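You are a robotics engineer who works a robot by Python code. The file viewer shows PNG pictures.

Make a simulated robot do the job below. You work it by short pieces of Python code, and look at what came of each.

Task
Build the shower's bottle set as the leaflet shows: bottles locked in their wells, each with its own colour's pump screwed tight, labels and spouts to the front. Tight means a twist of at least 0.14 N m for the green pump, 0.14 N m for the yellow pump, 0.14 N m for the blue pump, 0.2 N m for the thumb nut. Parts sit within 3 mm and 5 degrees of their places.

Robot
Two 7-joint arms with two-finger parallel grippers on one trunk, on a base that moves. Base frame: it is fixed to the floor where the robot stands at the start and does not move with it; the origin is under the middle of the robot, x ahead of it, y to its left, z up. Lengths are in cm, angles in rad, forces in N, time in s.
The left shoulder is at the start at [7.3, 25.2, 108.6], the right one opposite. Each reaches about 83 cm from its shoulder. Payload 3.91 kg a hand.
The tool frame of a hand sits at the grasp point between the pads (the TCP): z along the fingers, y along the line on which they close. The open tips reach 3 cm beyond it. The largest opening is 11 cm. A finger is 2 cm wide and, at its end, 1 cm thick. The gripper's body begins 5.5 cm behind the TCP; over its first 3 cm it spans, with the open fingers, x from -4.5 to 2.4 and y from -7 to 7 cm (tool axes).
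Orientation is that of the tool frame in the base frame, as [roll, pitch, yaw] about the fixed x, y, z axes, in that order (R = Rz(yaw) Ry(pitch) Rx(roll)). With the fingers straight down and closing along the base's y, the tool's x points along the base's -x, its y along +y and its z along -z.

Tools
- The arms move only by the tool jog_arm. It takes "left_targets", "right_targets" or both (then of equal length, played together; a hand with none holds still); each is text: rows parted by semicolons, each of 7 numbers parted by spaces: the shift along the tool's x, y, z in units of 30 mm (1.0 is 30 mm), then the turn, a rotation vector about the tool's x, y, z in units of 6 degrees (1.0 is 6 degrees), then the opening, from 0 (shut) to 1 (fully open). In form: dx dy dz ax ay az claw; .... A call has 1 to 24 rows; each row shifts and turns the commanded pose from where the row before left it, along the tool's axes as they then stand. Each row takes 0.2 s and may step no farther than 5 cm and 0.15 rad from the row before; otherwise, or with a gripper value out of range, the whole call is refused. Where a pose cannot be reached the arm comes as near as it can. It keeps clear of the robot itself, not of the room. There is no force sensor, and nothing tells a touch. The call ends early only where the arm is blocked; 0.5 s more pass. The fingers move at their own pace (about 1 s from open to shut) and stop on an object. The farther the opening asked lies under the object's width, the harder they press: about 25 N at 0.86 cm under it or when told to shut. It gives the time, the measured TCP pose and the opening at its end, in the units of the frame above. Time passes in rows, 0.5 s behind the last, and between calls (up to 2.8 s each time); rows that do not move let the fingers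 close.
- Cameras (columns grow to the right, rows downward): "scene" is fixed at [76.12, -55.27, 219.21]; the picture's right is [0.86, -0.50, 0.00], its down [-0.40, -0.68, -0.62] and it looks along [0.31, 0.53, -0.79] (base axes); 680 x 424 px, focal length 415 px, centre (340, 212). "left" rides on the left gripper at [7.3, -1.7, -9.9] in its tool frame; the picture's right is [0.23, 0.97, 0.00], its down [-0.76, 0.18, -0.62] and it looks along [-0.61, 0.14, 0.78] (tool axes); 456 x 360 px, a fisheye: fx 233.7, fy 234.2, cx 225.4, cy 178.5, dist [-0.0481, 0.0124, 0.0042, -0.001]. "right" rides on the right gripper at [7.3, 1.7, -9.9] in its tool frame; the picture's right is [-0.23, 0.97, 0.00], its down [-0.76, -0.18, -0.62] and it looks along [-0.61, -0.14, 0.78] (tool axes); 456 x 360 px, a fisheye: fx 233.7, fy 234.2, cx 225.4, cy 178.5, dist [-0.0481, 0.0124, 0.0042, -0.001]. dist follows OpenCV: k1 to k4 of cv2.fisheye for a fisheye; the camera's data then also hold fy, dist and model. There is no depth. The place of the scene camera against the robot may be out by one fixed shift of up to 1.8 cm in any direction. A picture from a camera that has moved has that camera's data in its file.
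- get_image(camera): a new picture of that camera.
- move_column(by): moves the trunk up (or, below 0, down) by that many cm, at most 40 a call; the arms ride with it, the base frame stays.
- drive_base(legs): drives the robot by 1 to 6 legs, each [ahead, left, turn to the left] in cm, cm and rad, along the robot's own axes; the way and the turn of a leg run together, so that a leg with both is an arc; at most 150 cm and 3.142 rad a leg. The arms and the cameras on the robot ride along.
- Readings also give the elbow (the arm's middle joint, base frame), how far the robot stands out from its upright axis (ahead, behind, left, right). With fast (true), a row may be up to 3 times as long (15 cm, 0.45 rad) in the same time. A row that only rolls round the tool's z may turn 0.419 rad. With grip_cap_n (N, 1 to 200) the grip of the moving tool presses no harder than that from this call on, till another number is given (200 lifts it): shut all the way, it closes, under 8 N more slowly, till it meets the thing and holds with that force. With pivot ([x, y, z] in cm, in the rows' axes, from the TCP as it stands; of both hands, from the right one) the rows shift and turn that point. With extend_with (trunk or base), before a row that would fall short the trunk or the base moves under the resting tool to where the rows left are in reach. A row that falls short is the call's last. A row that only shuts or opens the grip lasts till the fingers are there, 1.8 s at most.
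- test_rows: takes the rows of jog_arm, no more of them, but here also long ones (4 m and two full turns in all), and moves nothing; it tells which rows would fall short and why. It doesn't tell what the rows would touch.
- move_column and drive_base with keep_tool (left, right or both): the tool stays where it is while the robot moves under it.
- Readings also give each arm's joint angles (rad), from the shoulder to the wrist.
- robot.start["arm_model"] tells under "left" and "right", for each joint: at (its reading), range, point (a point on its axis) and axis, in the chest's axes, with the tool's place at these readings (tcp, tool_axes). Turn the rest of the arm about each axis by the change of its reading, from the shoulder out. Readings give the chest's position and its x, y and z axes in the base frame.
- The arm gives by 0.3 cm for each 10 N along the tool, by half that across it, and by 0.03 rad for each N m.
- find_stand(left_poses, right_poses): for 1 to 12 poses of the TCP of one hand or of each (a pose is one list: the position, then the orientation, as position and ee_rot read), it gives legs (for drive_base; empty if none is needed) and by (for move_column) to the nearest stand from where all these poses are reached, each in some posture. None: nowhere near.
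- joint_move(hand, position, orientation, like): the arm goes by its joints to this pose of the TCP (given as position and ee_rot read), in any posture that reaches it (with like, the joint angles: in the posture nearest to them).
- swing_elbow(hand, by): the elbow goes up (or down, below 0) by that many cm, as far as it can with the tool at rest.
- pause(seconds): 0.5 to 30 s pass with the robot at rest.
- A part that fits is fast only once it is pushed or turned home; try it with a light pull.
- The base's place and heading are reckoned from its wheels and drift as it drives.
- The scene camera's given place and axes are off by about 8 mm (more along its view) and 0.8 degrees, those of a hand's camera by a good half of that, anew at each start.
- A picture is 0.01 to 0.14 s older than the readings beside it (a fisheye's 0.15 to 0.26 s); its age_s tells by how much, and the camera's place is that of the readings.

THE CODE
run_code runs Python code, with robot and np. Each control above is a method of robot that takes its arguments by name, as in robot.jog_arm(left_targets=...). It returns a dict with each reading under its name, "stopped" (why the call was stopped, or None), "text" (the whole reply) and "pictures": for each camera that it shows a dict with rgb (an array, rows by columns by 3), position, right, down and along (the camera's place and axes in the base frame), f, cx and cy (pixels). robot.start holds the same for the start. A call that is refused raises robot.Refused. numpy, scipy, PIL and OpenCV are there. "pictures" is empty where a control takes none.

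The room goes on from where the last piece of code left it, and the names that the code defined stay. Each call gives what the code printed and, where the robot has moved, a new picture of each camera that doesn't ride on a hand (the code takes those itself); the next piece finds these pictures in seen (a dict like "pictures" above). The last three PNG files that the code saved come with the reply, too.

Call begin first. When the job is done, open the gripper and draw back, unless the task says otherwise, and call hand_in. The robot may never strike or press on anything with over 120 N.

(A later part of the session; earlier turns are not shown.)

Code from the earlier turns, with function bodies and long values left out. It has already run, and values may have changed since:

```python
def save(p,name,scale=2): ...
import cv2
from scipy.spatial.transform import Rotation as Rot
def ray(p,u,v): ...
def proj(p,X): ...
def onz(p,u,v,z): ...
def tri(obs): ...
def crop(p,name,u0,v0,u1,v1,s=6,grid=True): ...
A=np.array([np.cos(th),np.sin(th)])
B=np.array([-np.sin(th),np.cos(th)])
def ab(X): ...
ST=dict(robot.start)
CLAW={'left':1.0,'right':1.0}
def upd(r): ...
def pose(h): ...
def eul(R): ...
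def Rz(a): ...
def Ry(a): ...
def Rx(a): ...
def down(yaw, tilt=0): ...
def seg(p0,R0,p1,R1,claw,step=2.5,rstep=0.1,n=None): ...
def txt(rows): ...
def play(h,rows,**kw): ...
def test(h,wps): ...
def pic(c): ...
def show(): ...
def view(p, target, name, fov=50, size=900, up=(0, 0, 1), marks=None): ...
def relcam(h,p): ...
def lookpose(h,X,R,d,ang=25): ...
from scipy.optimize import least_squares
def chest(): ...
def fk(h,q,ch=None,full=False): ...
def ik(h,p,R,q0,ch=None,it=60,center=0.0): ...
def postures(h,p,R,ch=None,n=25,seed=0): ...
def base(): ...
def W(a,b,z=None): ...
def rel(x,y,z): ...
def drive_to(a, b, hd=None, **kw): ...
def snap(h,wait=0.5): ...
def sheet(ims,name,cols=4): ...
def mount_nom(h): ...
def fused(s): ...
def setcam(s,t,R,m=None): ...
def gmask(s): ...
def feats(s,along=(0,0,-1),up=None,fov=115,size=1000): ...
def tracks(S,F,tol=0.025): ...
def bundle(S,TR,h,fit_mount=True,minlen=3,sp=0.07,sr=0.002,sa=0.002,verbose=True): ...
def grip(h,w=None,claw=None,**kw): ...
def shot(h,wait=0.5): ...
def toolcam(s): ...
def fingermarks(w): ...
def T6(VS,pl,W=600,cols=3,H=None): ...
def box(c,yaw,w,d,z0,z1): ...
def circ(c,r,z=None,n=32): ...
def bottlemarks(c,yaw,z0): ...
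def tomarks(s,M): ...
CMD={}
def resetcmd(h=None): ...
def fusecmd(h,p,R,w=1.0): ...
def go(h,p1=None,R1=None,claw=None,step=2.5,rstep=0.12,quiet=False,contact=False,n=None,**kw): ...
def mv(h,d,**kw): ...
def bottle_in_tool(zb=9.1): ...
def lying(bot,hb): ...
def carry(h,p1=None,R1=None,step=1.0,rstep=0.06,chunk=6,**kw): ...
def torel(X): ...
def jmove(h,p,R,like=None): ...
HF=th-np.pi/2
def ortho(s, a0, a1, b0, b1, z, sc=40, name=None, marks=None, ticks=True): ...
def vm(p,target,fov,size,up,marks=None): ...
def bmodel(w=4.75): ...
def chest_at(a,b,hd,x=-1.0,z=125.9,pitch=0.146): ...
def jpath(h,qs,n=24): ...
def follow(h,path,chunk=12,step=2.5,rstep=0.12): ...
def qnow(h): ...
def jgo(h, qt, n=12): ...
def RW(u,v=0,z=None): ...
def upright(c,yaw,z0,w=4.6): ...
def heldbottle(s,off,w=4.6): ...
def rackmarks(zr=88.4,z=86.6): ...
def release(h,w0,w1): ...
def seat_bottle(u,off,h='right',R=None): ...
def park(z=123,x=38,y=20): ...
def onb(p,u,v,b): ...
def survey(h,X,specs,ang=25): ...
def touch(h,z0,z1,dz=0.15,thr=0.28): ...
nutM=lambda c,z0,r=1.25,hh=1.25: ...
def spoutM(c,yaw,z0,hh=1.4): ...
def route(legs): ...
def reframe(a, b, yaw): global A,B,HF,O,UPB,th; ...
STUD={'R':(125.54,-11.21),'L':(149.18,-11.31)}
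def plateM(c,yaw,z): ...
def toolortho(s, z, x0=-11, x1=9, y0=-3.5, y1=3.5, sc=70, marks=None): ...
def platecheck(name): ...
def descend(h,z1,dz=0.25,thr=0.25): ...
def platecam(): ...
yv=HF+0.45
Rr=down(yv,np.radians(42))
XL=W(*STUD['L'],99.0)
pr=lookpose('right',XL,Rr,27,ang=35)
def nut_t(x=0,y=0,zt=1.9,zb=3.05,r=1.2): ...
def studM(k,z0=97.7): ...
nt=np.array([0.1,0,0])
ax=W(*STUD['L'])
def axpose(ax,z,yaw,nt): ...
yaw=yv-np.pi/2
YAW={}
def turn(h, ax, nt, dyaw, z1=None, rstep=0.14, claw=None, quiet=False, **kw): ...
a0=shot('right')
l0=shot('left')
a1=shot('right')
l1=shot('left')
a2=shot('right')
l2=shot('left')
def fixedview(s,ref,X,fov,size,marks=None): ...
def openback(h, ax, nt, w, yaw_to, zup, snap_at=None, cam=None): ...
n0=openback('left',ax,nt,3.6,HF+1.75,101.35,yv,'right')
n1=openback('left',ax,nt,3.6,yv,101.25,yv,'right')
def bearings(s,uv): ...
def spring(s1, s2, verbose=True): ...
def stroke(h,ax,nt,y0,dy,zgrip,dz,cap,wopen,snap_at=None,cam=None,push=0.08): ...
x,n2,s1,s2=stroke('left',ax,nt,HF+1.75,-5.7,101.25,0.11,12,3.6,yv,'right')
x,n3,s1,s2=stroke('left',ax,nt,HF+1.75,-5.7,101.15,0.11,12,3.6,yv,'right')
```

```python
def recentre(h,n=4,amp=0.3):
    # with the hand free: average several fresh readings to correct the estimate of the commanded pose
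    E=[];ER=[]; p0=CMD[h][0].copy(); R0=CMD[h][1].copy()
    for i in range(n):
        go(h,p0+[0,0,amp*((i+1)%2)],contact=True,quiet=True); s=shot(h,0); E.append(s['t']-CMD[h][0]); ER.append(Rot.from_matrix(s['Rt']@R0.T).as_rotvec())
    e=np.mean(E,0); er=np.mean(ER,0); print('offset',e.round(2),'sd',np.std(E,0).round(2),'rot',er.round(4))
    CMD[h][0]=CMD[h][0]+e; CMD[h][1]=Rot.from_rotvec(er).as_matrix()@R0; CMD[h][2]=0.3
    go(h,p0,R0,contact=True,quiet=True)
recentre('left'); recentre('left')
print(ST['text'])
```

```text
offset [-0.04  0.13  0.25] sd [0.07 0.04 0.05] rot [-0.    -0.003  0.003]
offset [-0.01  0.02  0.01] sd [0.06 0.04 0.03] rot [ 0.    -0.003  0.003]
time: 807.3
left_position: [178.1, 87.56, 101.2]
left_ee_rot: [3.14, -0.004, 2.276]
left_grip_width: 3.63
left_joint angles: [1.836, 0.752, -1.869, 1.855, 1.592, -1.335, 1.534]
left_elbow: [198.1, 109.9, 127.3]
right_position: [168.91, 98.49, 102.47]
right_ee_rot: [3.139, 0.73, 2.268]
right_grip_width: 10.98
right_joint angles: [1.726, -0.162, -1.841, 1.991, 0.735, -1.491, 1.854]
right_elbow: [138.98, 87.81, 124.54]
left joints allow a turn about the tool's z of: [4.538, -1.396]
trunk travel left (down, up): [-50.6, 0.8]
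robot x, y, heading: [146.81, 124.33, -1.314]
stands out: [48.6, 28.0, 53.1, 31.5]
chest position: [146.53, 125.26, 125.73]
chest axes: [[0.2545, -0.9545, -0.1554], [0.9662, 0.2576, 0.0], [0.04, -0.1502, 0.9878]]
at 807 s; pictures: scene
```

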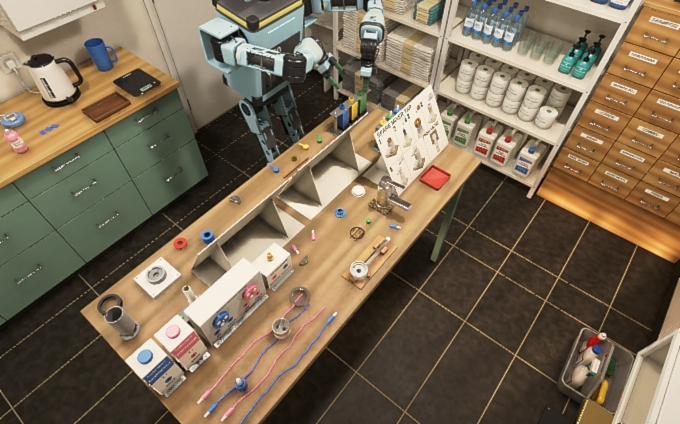

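```python
NI=[n3]
for k in range(2):
    x,im,s1,s2=stroke('left',ax,nt,HF+1.75,-5.7,101.15,0.06,12,3.6,yv,'right',push=0.02); NI.append(im); recentre('left')
sheet([fixedview(s,a0,XL-[0,0,0.5],10,600) for s in NI],'a.png',3)
```

```text
left width 2.37
left yaw -1.10 z cmd 101.10 meas 101.31 err [ 0.1  -0.05] rot [ 0.005  0.004 -0.004] w 2.37 j7 -0.023
left yaw -3.95 z cmd 101.07 meas 101.15 err [ 0.02 -0.11] rot [-0.001  0.005 -0.006] w 2.39 j7 -2.869
spring: rot [-0.  -0.4 -0.2] mrad, shift [ 0.08 -0.06 -0.05] n 166 => twist 0.01 N m
dq [ 0.002  0.     0.    -0.001  0.002  0.    -0.004]
offset [ 0.05 -0.11  0.05] sd [0.06 0.03 0.07] rot [ 0.001  0.007 -0.007]
left width 2.39
left yaw -1.10 z cmd 101.10 meas 101.13 err [-0.05 -0.01] rot [-0.004 -0.002  0.005] w 2.41 j7 -0.003
left yaw -3.95 z cmd 101.07 meas 101.12 err [-0.15 -0.12] rot [-0.002 -0.004  0.001] w 2.42 j7 -2.857
spring: rot [ 0.1 -0.1 -0. ] mrad, shift [ 0.  0. -0.] n 166 => twist 0.00 N m
dq [0. 0. 0. 0. 0. 0. 0.]
offset [-0.06  0.06 -0.02] sd [0.05 0.06 0.08] rot [ 0.003 -0.001 -0.002]
at 858 s; pictures: scene, a.png
```

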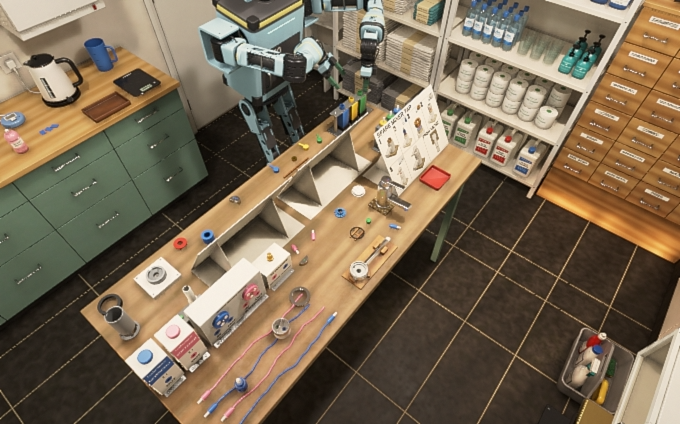

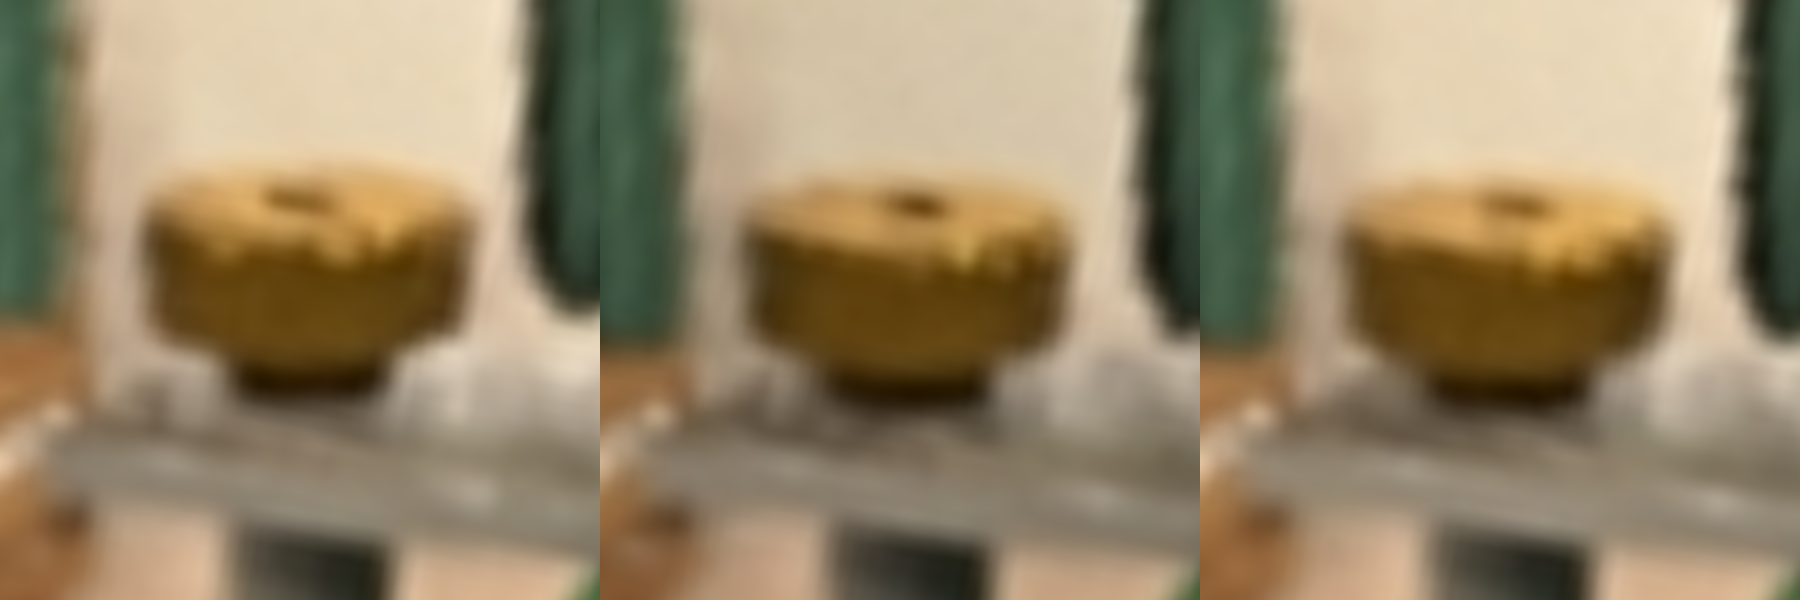

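```python
turn('left',ax,nt,HF+1.2-YAW['left'],z1=101.15,quiet=True)
grip('left',claw=0,grip_cap_n=200)
for k in range(4): turn('left',ax,nt,-0.4,rstep=0.07)
s1=shot('left',0); play('left',[[0,0,0,0,0,0,3.6/11]]); s2=shot('left',1.0); spring(s1,s2)
turn('left',ax,nt,yv-YAW['left'],quiet=True); recentre('left'); m0=shot('right')
grip('left',claw=0,grip_cap_n=10); m1=shot('right'); z0=pose('left')[0][2]
go('left',CMD['left'][0]+[0,0,0.8],contact=True,step=0.15); m2=shot('right'); s1=shot('left',0)
play('left',[[0,0,0,0,0,0,3.6/11]]); s2=shot('left',1.0); spring(s1,s2); m3=shot('right'); print(pose('left')[0][2])
sheet([fixedview(s,a0,XL-[0,0,0.2],13,450) for s in (m0,m1,m2,m3)],'a.png',4)
```

```text
left width 2.39
left yaw 0.80 z cmd 101.15 meas 101.07 err [ 0.02 -0.05] rot [-0.001  0.002  0.012] w 2.39 j7 1.902
left yaw 0.40 z cmd 101.15 meas 101.07 err [ 0.02 -0.04] rot [0.001 0.002 0.009] w 2.35 j7 1.494
left yaw 0.00 z cmd 101.15 meas 101.07 err [ 0.04 -0.06] rot [ 0.    -0.001  0.012] w 2.33 j7 1.098
left yaw -0.40 z cmd 101.15 meas 101.17 err [ 0.06 -0.22] rot [-0.005  0.001  0.015] w 2.37 j7 0.703
spring: rot [ -0.3  -0.2 -43.3] mrad, shift [-0.02 -0.02 -0.04] n 186 => twist 1.44 N m
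offset [-0.02 -0.07  0.02] sd [0.04 0.06 0.03] rot [-0.002 -0.002  0.003]
left width 2.47
left at [177.97  87.61 101.68] err [-0.05  0.01 -0.27] rot [ 0.001 -0.003  0.006] w 2.43
spring: rot [ 0.6 -0.1 -8.6] mrad, shift [-0.01 -0.05  0.18] n 151 => twist 0.29 N m
101.74
at 879 s; pictures: scene, a.png
```

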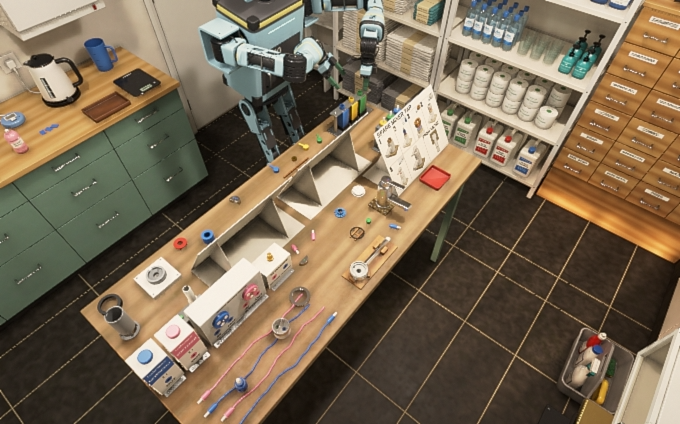

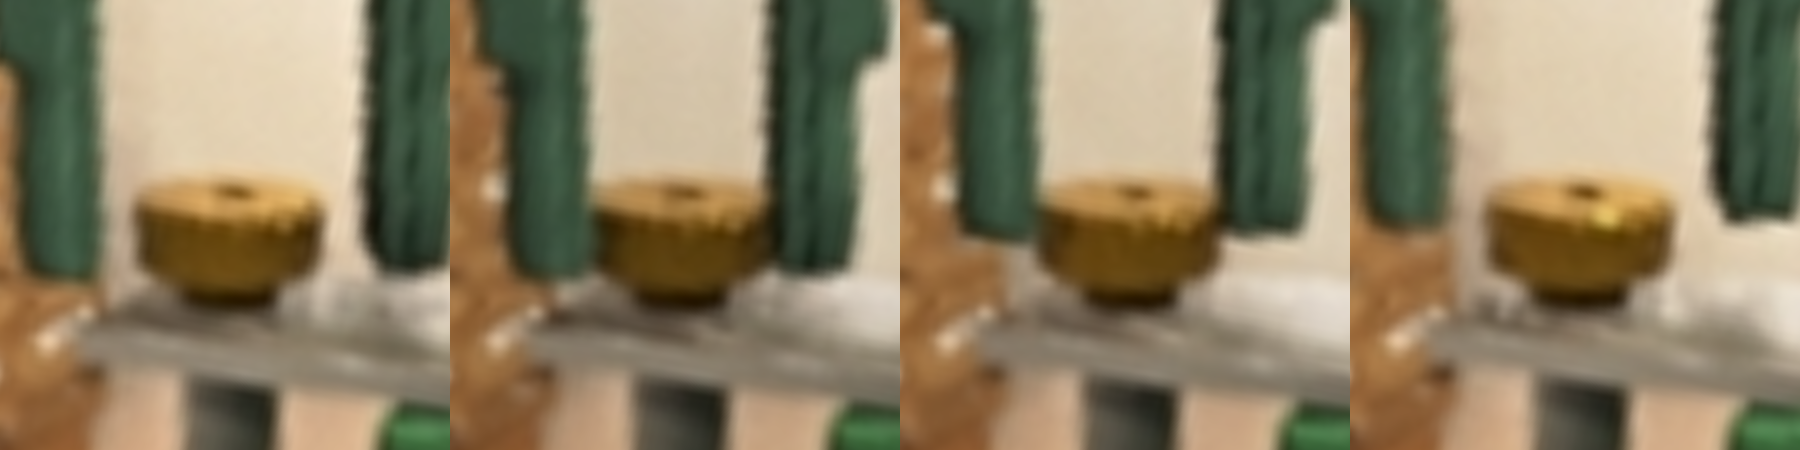

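```python
def lagrun(h,ax,nt,y0,z,claw,n=8,dy=-0.42,rstep=0.14,wopen=3.6,cap=200):
    play(h,[[0,0,0,0,0,0,wopen/11]]); turn(h,ax,nt,y0-YAW[h],z1=z,quiet=True)
    if claw==0: play(h,[[0,0,0,0,0,0,0]],grip_cap_n=cap)
    out=[]
    for k in range(n):
        turn(h,ax,nt,dy,rstep=rstep+1e-6,quiet=True)
        e=Rot.from_matrix(pose(h)[1]@CMD[h][1].T).as_rotvec()[2]; q=qnow(h); ef=Rot.from_matrix(fk(h,q)[1]@CMD[h][1].T).as_rotvec()[2]
        s=shot(h,1.0); e2=Rot.from_matrix(s['Rt']@CMD[h][1].T).as_rotvec()[2]
        out.append([e,ef,e2])
    out=np.array(out)*1000; print('claw',claw,'lag at end, by joints, after 1 s (mrad):',out.mean(0).round(1),'+-',(out.std(0)/np.sqrt(n)).round(1),'w',ST[h+'_grip_width']); return out
turn('left',ax,nt,0.0,z1=101.15,quiet=True); recentre('left')
f1=lagrun('left',ax,nt,HF+1.0,101.15,1); g1=lagrun('left',ax,nt,HF+1.0,101.15,0); f2=lagrun('left',ax,nt,HF+1.0,101.15,1)
print(np.c_[f1,g1,f2].round(0))
```

```text
offset [-0.07  0.01 -0.05] sd [0.02 0.08 0.01] rot [-0.001 -0.004 -0.004]
claw 1 lag at end, by joints, after 1 s (mrad): [3.1 2.9 5.1] +- [0.8 0.8 0.7] w 3.63
claw 0 lag at end, by joints, after 1 s (mrad): [7.8 8.5 6.4] +- [0.9 0.9 0.7] w 2.37
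claw 1 lag at end, by joints, after 1 s (mrad): [3.5 3.4 5.2] +- [1.3 1.  0.8] w 3.55
[[ 4.  3.  7. 10.  9.  8.  4.  3.  5.]
 [ 0. -0.  4.  4.  6.  4.  6.  6.  5.]
 [ 0.  3.  1. 10. 13.  9. -1.  1.  4.]
 [ 6.  6.  5.  5.  7.  5. -2. -1.  2.]
 [ 2. -0.  3.  9.  8.  7. 10.  5. 10.]
 [ 7.  6.  7.  6.  6.  4.  4.  6.  8.]
 [ 2.  3.  6. 12. 12.  9.  1.  0.  4.]
 [ 3.  3.  7.  6.  7.  6.  5.  7.  4.]]
at 943 s; pictures: scene
```

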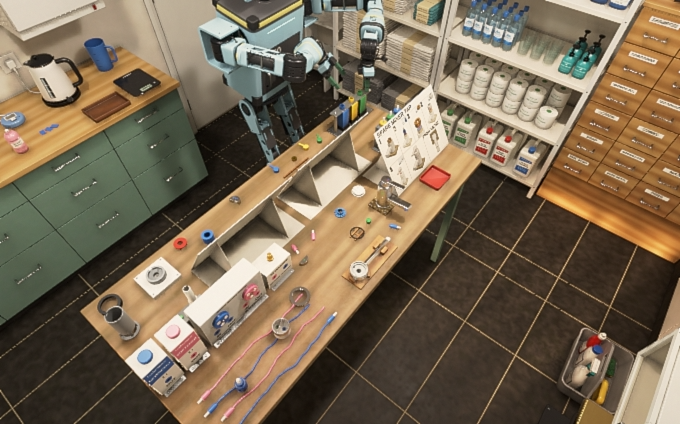

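```python
def shift2(imA,imB,roi):
    x0,y0,x1,y1=roi; a=cv2.cvtColor(imA,cv2.COLOR_RGB2GRAY).astype(np.float32); b=cv2.cvtColor(imB,cv2.COLOR_RGB2GRAY).astype(np.float32)
    r=cv2.matchTemplate(b[max(0,y0-130):y1+130,max(0,x0-25):x1+25],a[y0:y1,x0:x1],cv2.TM_CCOEFF_NORMED); _,mx,_,loc=cv2.minMaxLoc(r)
    return loc[0]+max(0,x0-25)-x0,loc[1]+max(0,y0-130)-y0,round(mx,2)
turn('left',ax,nt,yv-YAW['left'],z1=101.05,quiet=True); recentre('left')
grip('left',claw=0,grip_cap_n=200)
IM=[fixedview(shot('right'),a0,XL+[0,0,1.5],17,600)]; zs=[pose('left')[0][2]]; zc=[101.05]
for k in range(8):
    go('left',CMD['left'][0]+[0,0,0.15],contact=True,quiet=True); zs.append(pose('left')[0][2]); zc.append(CMD['left'][0][2]); IM.append(fixedview(shot('right',0.5),a0,XL+[0,0,1.5],17,600))
    if zs[-1]-zs[0]>0.5: break
play('left',[[0,0,0,0,0,0,3.6/11]]); IM.append(fixedview(shot('right'),a0,XL+[0,0,1.5],17,600)); zs.append(pose('left')[0][2]); zc.append(zc[-1])
for im,a_,b_ in zip(IM,zc,zs): print('%.2f %.2f'%(a_,b_),shift2(IM[0],im,(90,240,175,330)),shift2(IM[0],im,(170,520,400,580)))
sheet([IM[0],IM[-2],IM[-1]],'a.png',3)
```

```text
offset [-0.   -0.09  0.16] sd [0.08 0.04 0.04] rot [-0.001  0.009  0.004]
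left width 2.33
101.05 100.99 (0, 0, 1.0) (0, 0, 1.0)
101.20 100.99 (-2, 1, 0.99) (4, 2, 0.93)
101.35 100.99 (-2, 1, 0.99) (4, 1, 0.93)
101.50 101.01 (-2, 0, 0.99) (3, 1, 0.94)
101.65 101.11 (-1, -8, 0.98) (4, 1, 0.93)
101.80 101.14 (0, -11, 0.98) (1, 0, 0.98)
101.95 101.49 (-1, -30, 0.98) (0, -1, 0.88)
102.10 101.49 (-2, -46, 0.97) (-1, -1, 0.89)
102.25 101.68 (0, -53, 0.91) (-2, -2, 0.88)
102.25 102.06 (-25, 119, 0.6) (-7, -8, 0.58)
at 960 s; pictures: scene, a.png
```

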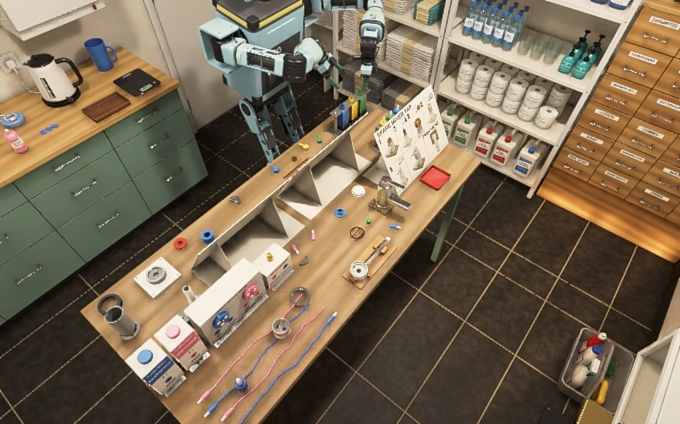

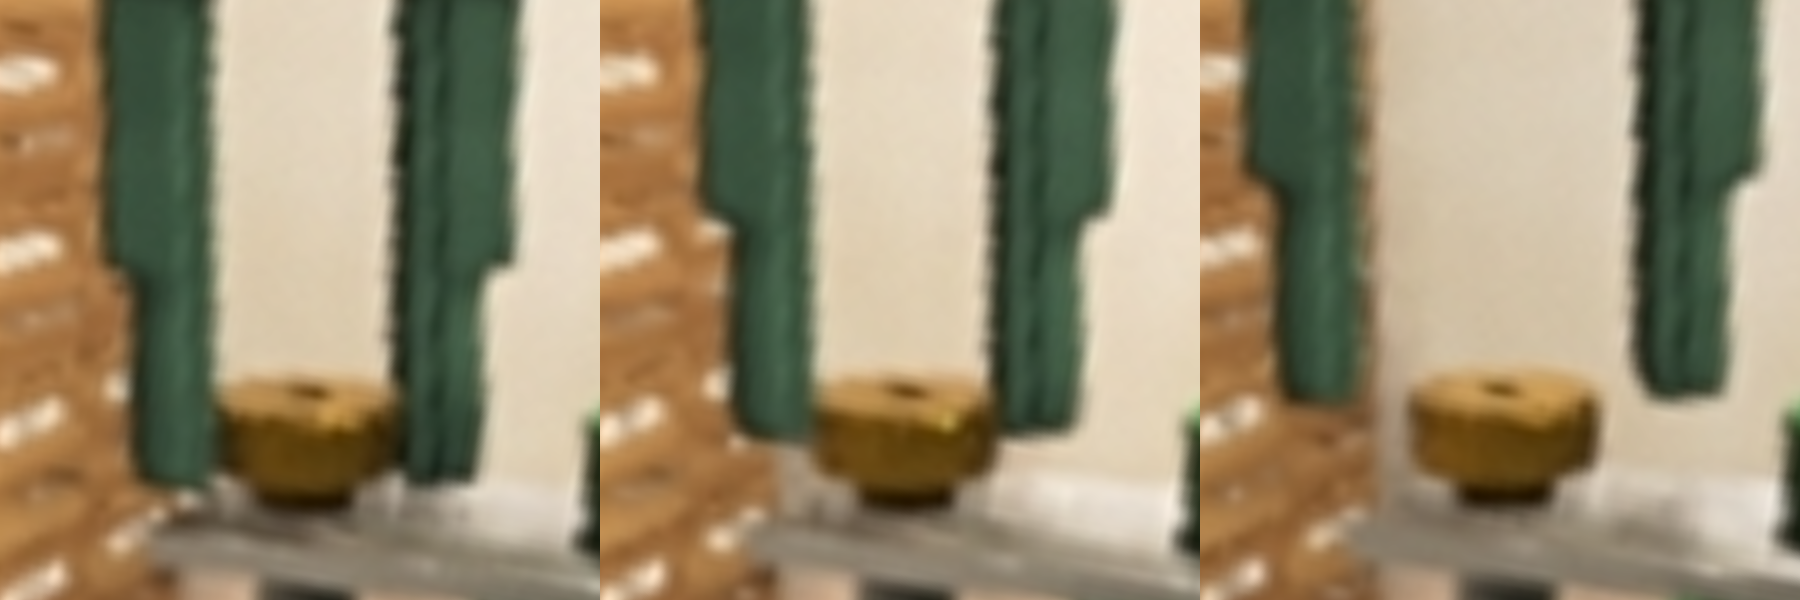

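```python
def twiststeps(h,ax,nt,n,pre=0.03,slow=0.004,ns=5,wait=2.5):
    out=[]
    for k in range(n):
        p,R,v=CMD[h]; rows=[]; y=YAW[h]
        for d in [pre]+[slow]*ns:
            y-=d; p1,R1=axpose(ax,p[2],y,nt); rows+=seg(p,R,p1,R1,CLAW[h],n=1); p,R=p1,R1
        play(h,rows); YAW[h]=y; CMD[h]=[p,R,v]
        s1=shot(h,0); w=ST[h+'_grip_width']; s2=shot(h,wait); x=spring(s1,s2,False); out.append([-x[2]*1000,s1['age_s'],w])
    out=np.array(out); print('mrad',out[:,0].round(1).tolist(),'\n age',out[:,1].tolist(),'\n w',out[:,2].tolist()); return out
turn('left',ax,nt,HF-YAW['left'],z1=101.15,quiet=True); recentre('left')
tf=twiststeps('left',ax,nt,5)
grip('left',claw=0); turn('left',ax,nt,-0.3)
tg=twiststeps('left',ax,nt,14)
```

```text
offset [-0.02 -0.06 -0.08] sd [0.06 0.07 0.04] rot [ 0.005 -0.002 -0.002]
mrad [8.0, 8.6, 0.5, -0.4, -0.2] 
 age [0.184, 0.177, 0.153, 0.162, 0.155] 
 w [3.64, 3.64, 3.64, 3.64, 3.64]
left width 2.32
left yaw -0.55 z cmd 101.15 meas 101.34 err [0.11 0.13] rot [-0.009 -0.001  0.011] w 2.4 j7 0.555
mrad [5.6, 2.8, 15.0, 6.4, 6.7, 5.8, 5.6, 12.1, 12.4, 2.2, 5.4, 1.3, 4.2, 6.9] 
 age [0.178, 0.171, 0.181, 0.157, 0.183, 0.176, 0.169, 0.162, 0.155, 0.181, 0.174, 0.165, 0.158, 0.184] 
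 w [2.4, 2.4, 2.42, 2.39, 2.38, 2.38, 2.36, 2.35, 2.35, 2.35, 2.4, 2.4, 2.4, 2.4]
at 1040 s; pictures: scene
```

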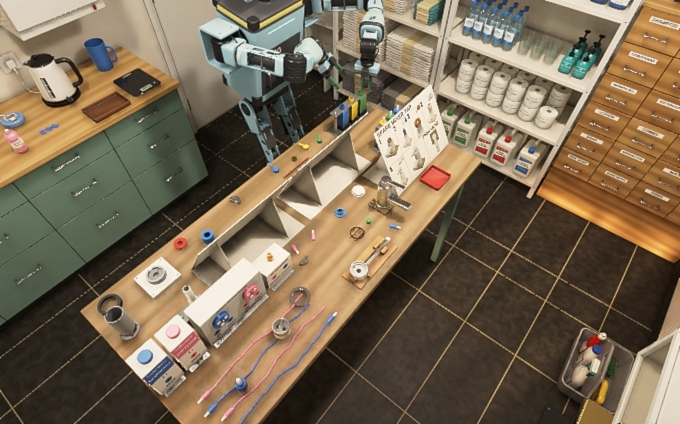

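```python
play('left',[[0,0,0,0,0,0,6/11]]); turn('left',ax,nt,yv-YAW['left'],quiet=True)
Rr2=down(yv,np.radians(45)); pr2=lookpose('right',W(*STUD['L'],98.6),Rr2,20.5,ang=33); print(ab(pr2)); t=test('right',[(pr2,Rr2)])['text']; print(t)
if 'every' in t: go('right',pr2,Rr2,step=1)
k0=shot('right',1); k0l=shot('left')
sheet([vm(k0,W(*STUD['L'],98.6),12,700,(0,0,1)),vm(k0l,W(*STUD['L'],98.6),17,700,(0,0,1))],'a.png',2)
```

```text
[145.528  -4.367 101.013]
every row is in reach
right at [172.61  93.37 101.25] err [-0.07 -0.11  0.24] rot [0.005 0.002 0.002] w 10.98
at 1047 s; pictures: scene, a.png
```

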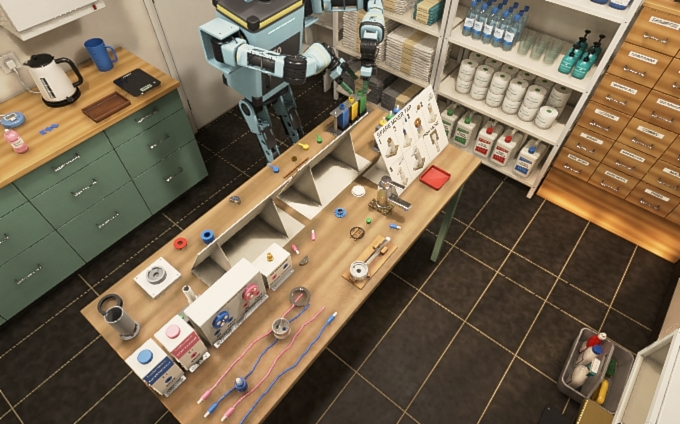

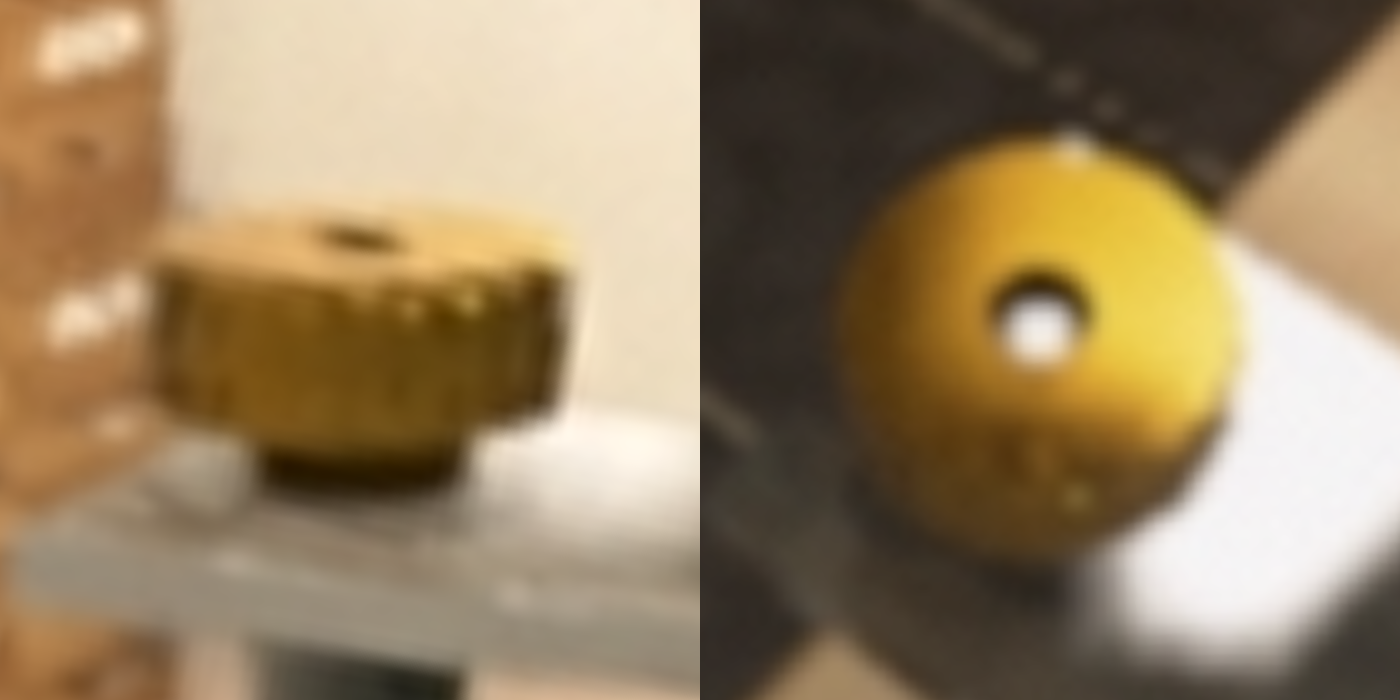

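```python
go('right',pr,Rr,step=1.2)
mv('left',[0,0,10],step=1.5); go('left',W(160,-6,113),down(HF-0.5,0),claw=1)
go('right',W(128,0,110),down(HF,0.2)); 
NS2=survey('right',W(98.9,-8.5,87.4),[(HF-1.57,0,22),(HF,0,22),(HF+1.57,0,22)],ang=25) if 'every' in test('right',[(W(104,-4,108),down(HF-1.57,0))])['text'] and go('right',W(104,-4,108),down(HF-1.57,0),rstep=0.14) else []
sheet([ortho(s,96,102,-11.5,-5.5,87.35,80) for s in NS2],'a.png',3)
```

```text
right at [169.04  98.45 102.51] err [ 0.12 -0.17 -0.08] rot [ 0.002 -0.002 -0.002] w 10.98
left at [178.06  87.64 111.15] err [0.04 0.04 0.  ] rot [-0.002 -0.001  0.   ] w 5.96
left at [187.17  95.67 113.08] err [0.07 0.15 0.08] rot [-0.01  -0.001 -0.004] w 11.0
right at [154.63  93.23 110.02] err [ 0.01 -0.09  0.02] rot [ 0.002  0.003 -0.   ] w 10.98
right at [132.46  83.45 108.14] err [0.08 0.01 0.14] rot [ 0.003  0.004 -0.002] w 10.98
[[100.9, -8.3, 97.4], [98.7, -6.5, 97.4], [96.9, -8.7, 97.4]]
at 1066 s; pictures: scene, a.png
```

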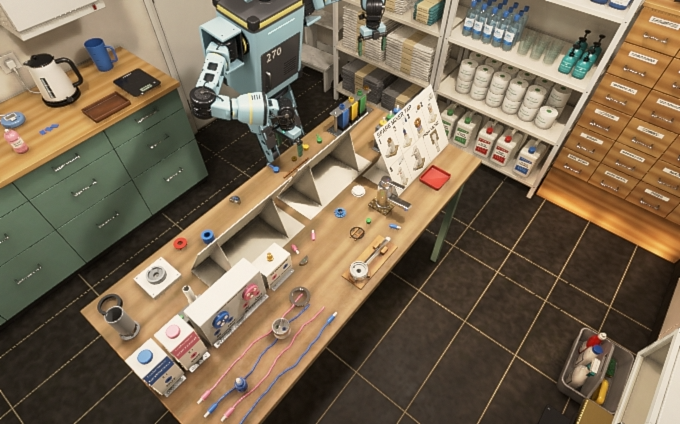

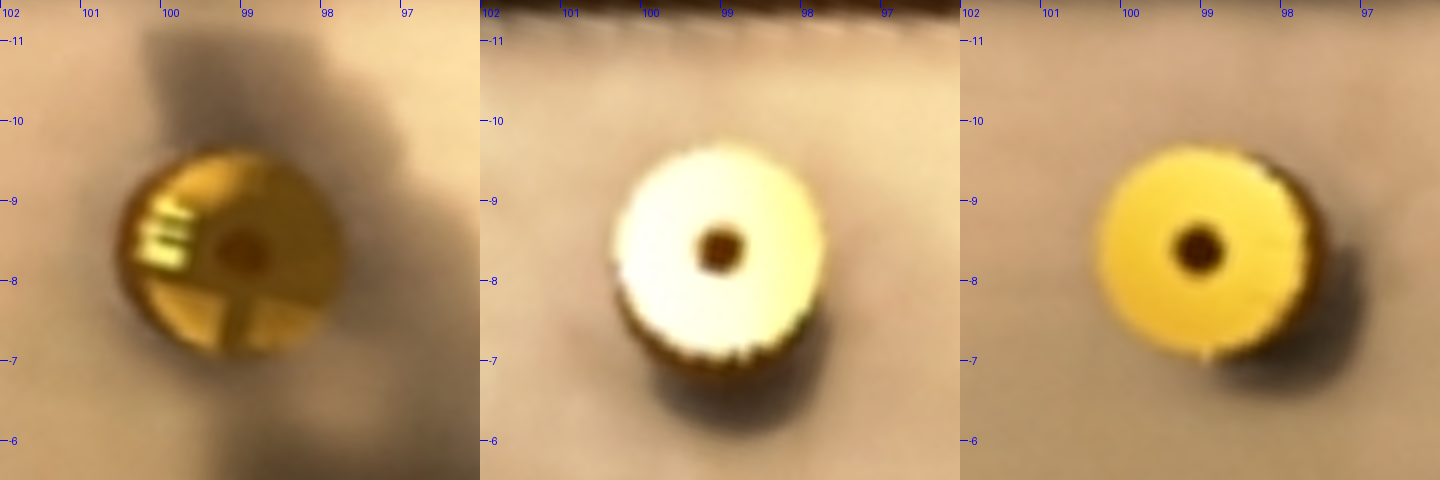

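```python
gN=W(99.0,-8.37); Rn=down(HF)
go('right',[*gN,95],Rn,claw=4.0/11,rstep=0.14); go('right',[*gN,90.5],Rn,step=1); recentre('right',3)
go('right',[*gN,89.35],Rn,step=0.4)
grip('right',claw=0,grip_cap_n=200); sA_=shot('right'); print(ab(sA_['t']))
carry('right',[*gN,91],step=0.5); sB_=shot('right')
carry('right',[*gN,106],step=1.5)
axR=W(*STUD['R']); XR=np.r_[axR,99.0]
yl=HF-0.55; Rl=down(yl,np.radians(40)); pl=lookpose('left',XR,Rl,27,ang=37); print(ab(pl))
yawR=yl+np.pi/2
carry('right',np.r_[axR,106],down(yawR),step=1.5,rstep=0.1)
t=test('left',[(pl+np.r_[10*A,7],Rl),(pl,Rl)])['text']; print(t)
if 'every' in t: go('left',pl+np.r_[10*A,7],Rl); go('left',pl,Rl,step=1.5)
carry('right',np.r_[axR,103.0],step=0.7); recentre('right',3)
sr=shot('right'); sl=shot('left'); print(ab(sr['t']))
nm=lambda x=0,y=0:nut_t(x,y,2.0,2.85,1.25)
sheet([vm(toolcam(sB_),[0,0,2.5],22,600,(-1,0,0),nm()),vm(sr,XR+[0,0,0.5],26,600,(0,0,1),tomarks(sr,nm())+studM('R')),vm(sl,XR+[0,0,0.5],14,600,(0,0,1),tomarks(sr,nm())+studM('R'))],'a.png',3)
```

```text
right at [128.57  77.99  95.08] err [-0.07  0.04  0.08] rot [-0.003 -0.007  0.001] w 4.01
right at [128.73  77.95  90.47] err [ 0.09 -0.   -0.03] rot [-0.    -0.004  0.003] w 4.01
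offset [-0.02 -0.01 -0.02] sd [0.05 0.01 0.04] rot [0.002 0.001 0.003]
right at [128.47  77.97  89.34] err [-0.17  0.02 -0.01] rot [-0.002 -0.002 -0.001] w 4.01
right width 2.38
[98.831 -8.318 89.344]
right at [128.45  78.05  91.09] err [-0.19  0.1   0.09] rot [-0.001 -0.002 -0.001] w 2.38
right at [128.55  78.   105.91] err [-0.09  0.05 -0.09] rot [-0.001 -0.001 -0.001] w 2.38
[132.85    1.068 102.167]
right at [155.28  81.88 106.01] err [0.24 0.03 0.01] rot [-0.002 -0.    -0.008] w 2.38
left hand would fall short: row 1, 2 (row 1: joint 4 at its end (1 is at the shoulder); short by 6.6 cm and 0.244 rad; another posture of the arm reaches the last pose; with extend_with the robot looks for a place from which the rows are in reach)
right at [155.17  81.85 102.96] err [ 0.13  0.   -0.04] rot [-0.001 -0.002  0.002] w 2.38
offset [ 0.06 -0.03  0.01] sd [0.06 0.04 0.05] rot [-0.002 -0.002  0.002]
[125.392 -11.317 102.968]
at 1089 s; pictures: scene, a.png
```

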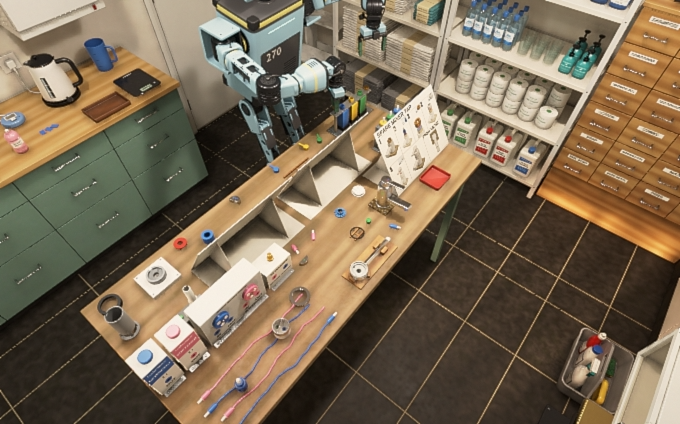

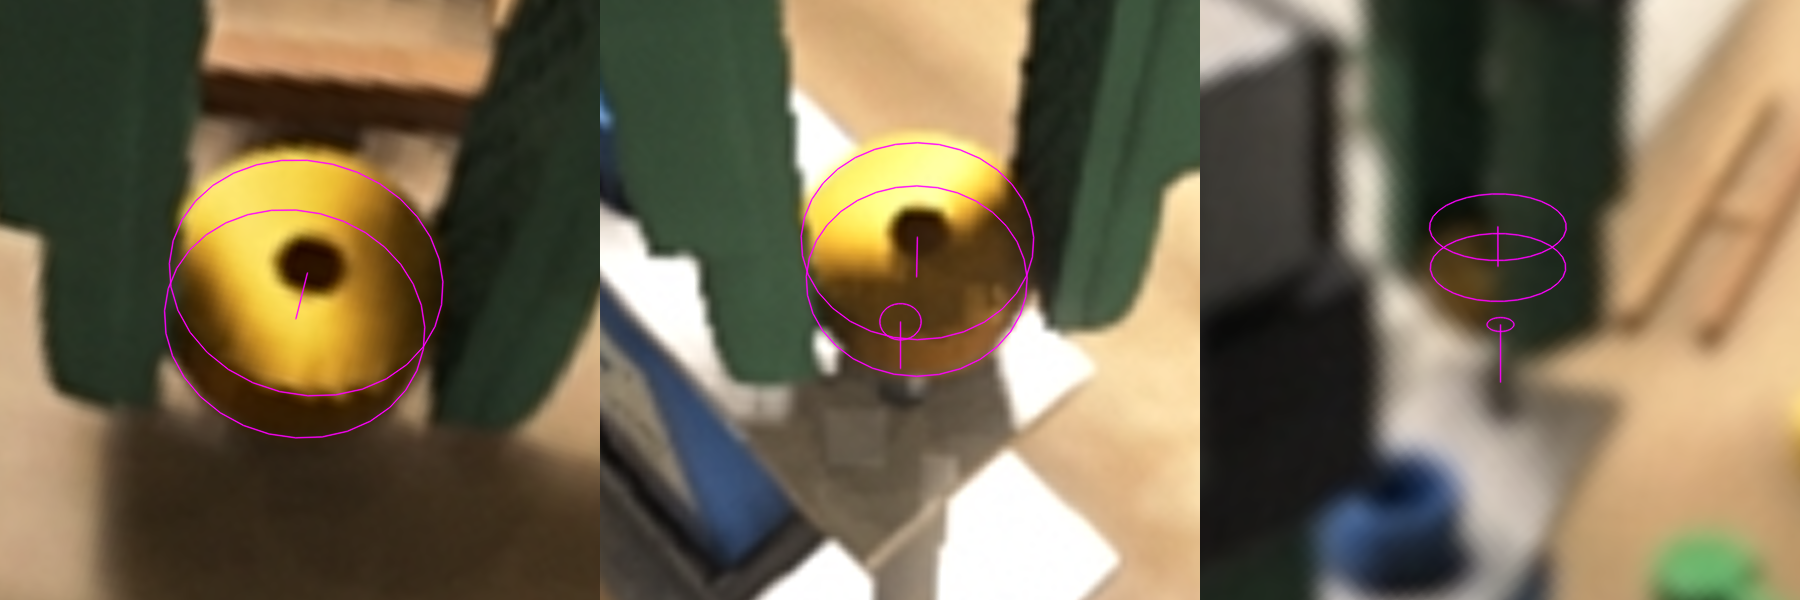

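```python
for yw,tl_,d,ang in [(-0.8,30,28,40),(-1.0,35,28,40),(-1.2,40,28,38),(-1.3,45,30,35),(-1.0,45,30,35)]:
    Rl=down(HF+yw,np.radians(tl_)); pl=lookpose('left',XR,Rl,d,ang=ang); print(yw,tl_,ab(pl).round(1),test('left',[(pl+np.r_[6*A,6],Rl),(pl,Rl)])['text'][:110])
```

```text
-0.8 30 [136.1  -0.6 103.6] every row is in reach
-1.0 35 [138.3  -2.7 102.3] every row is in reach
-1.2 40 [139.8  -5.4 101.9] every row is in reach
-1.3 45 [142.1  -6.2 102.4] every row is in reach
-1.0 45 [139.9  -1.5 102.4] every row is in reach
at 1089 s; pictures: scene
```

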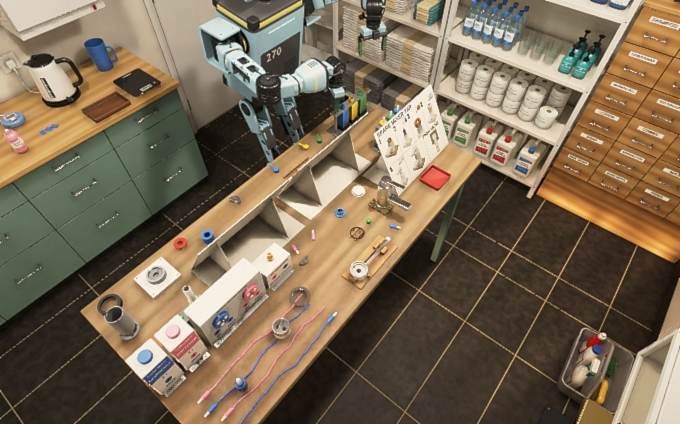

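```python
yl=HF-0.8; Rl=down(yl,np.radians(30)); pl=lookpose('left',XR,Rl,28,ang=40)
go('left',pl+np.r_[6*A,6],Rl); go('left',pl,Rl,step=1.5)
ntR=np.array([-0.08,0,0]); YAW['right']=yl+np.pi/2
go('right',*axpose(axR,102.9,YAW['right'],ntR),step=0.5)
def nutcheck(name):
    sr=shot('right'); sl=shot('left'); print(ab(sr['t']+sr['Rt']@ntR))
    M=tomarks(sr,nm(ntR[0]))+studM('R')
    sheet([vm(sr,XR+[0,0,0.5],22,600,(0,0,1),M),vm(sl,XR+[0,0,0.5],12,600,(0,0,1),M),vm(sl,XR+[0,0,0.5],12,600,(0,0,1))],name,3); return sr,sl
sr,sl=nutcheck('a.png')
```

```text
left at [168.45  96.09 109.39] err [ 0.03 -0.19 -0.24] rot [ 0.002 -0.006  0.004] w 11.0
left at [162.57  94.6  103.63] err [-0.04 -0.17  0.  ] rot [-0.006  0.001  0.003] w 11.0
right at [154.74  81.84 102.93] err [-0.24 -0.05  0.03] rot [0.002 0.002 0.002] w 2.38
[125.357 -11.207 102.935]
at 1095 s; pictures: scene, a.png
```

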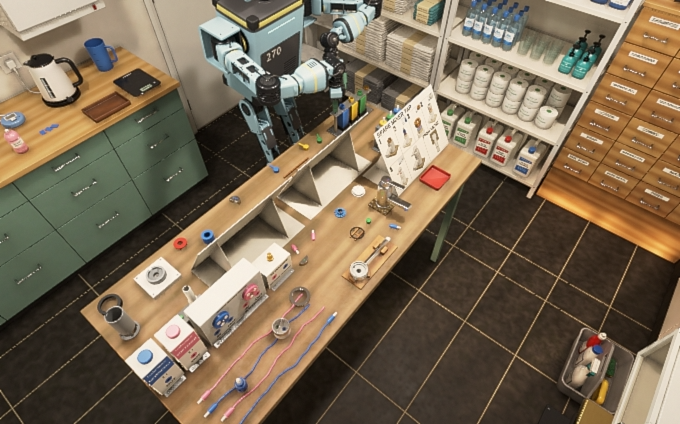

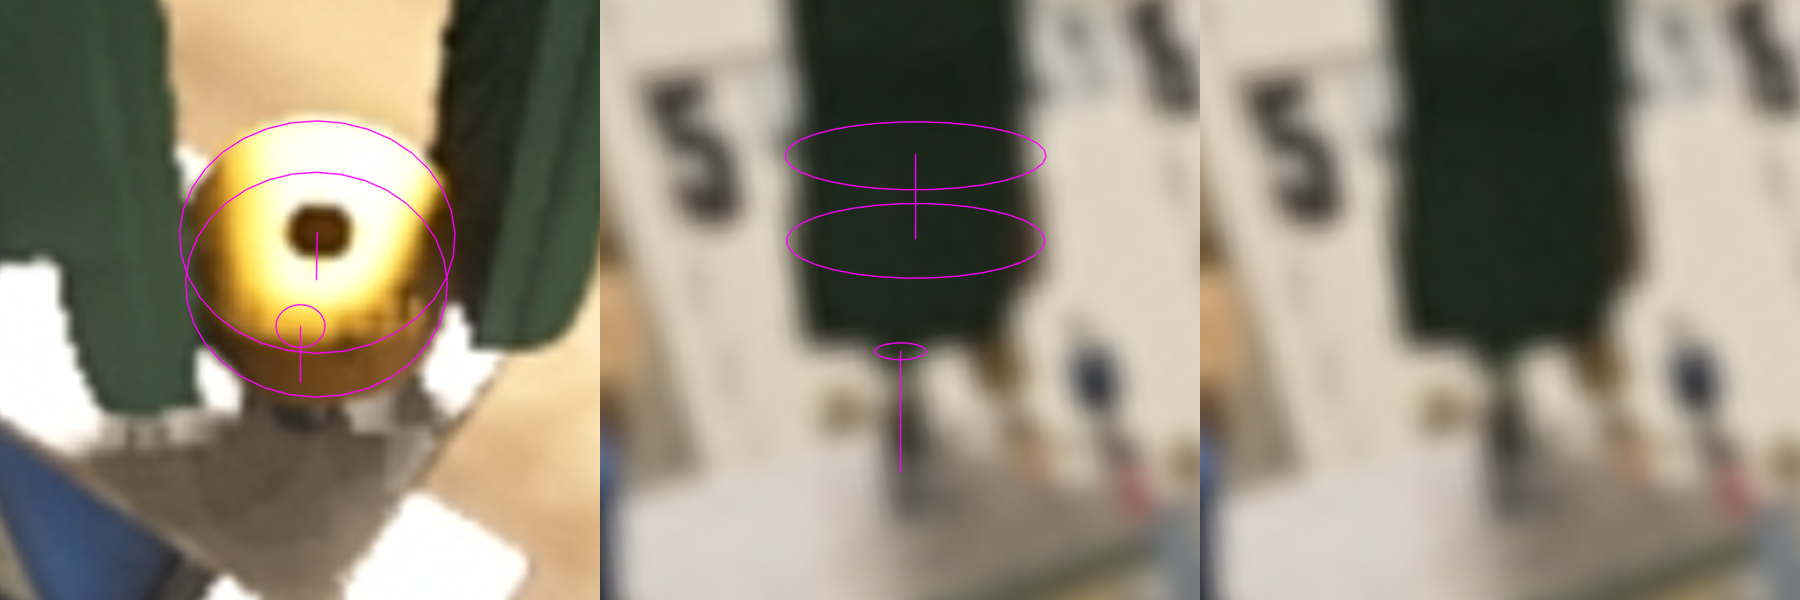

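```python
CMD['right'][0]=CMD['right'][0]-np.r_[0.19*A+0.03*B,0]
go('right',*axpose(axR,102.6,YAW['right'],ntR),step=0.3,contact=True)
sr,sl=nutcheck('a.png')
o=descend('right',100.9,0.12,0.2)
sr,sl=nutcheck('b.png')
```

```text
right at [155.21  82.1  102.55] err [ 0.23  0.21 -0.05] rot [ 0.     0.001 -0.007] w 2.38
[125.744 -11.086 102.596]
[[102.48, -0.02, 0.007], [102.36, 0.03, 0.007], [102.24, 0.02, 0.007], [102.12, -0.04, 0.005], [102.0, -0.01, 0.007], [101.88, -0.01, 0.01], [101.76, 0.06, 0.01], [101.64, 0.06, 0.007], [101.52, 0.02, 0.008], [101.4, 0.14, 0.008], [101.28, 0.26, 0.008]]
[125.551 -11.217 101.522]
at 1103 s; pictures: scene, a.png, b.png
```

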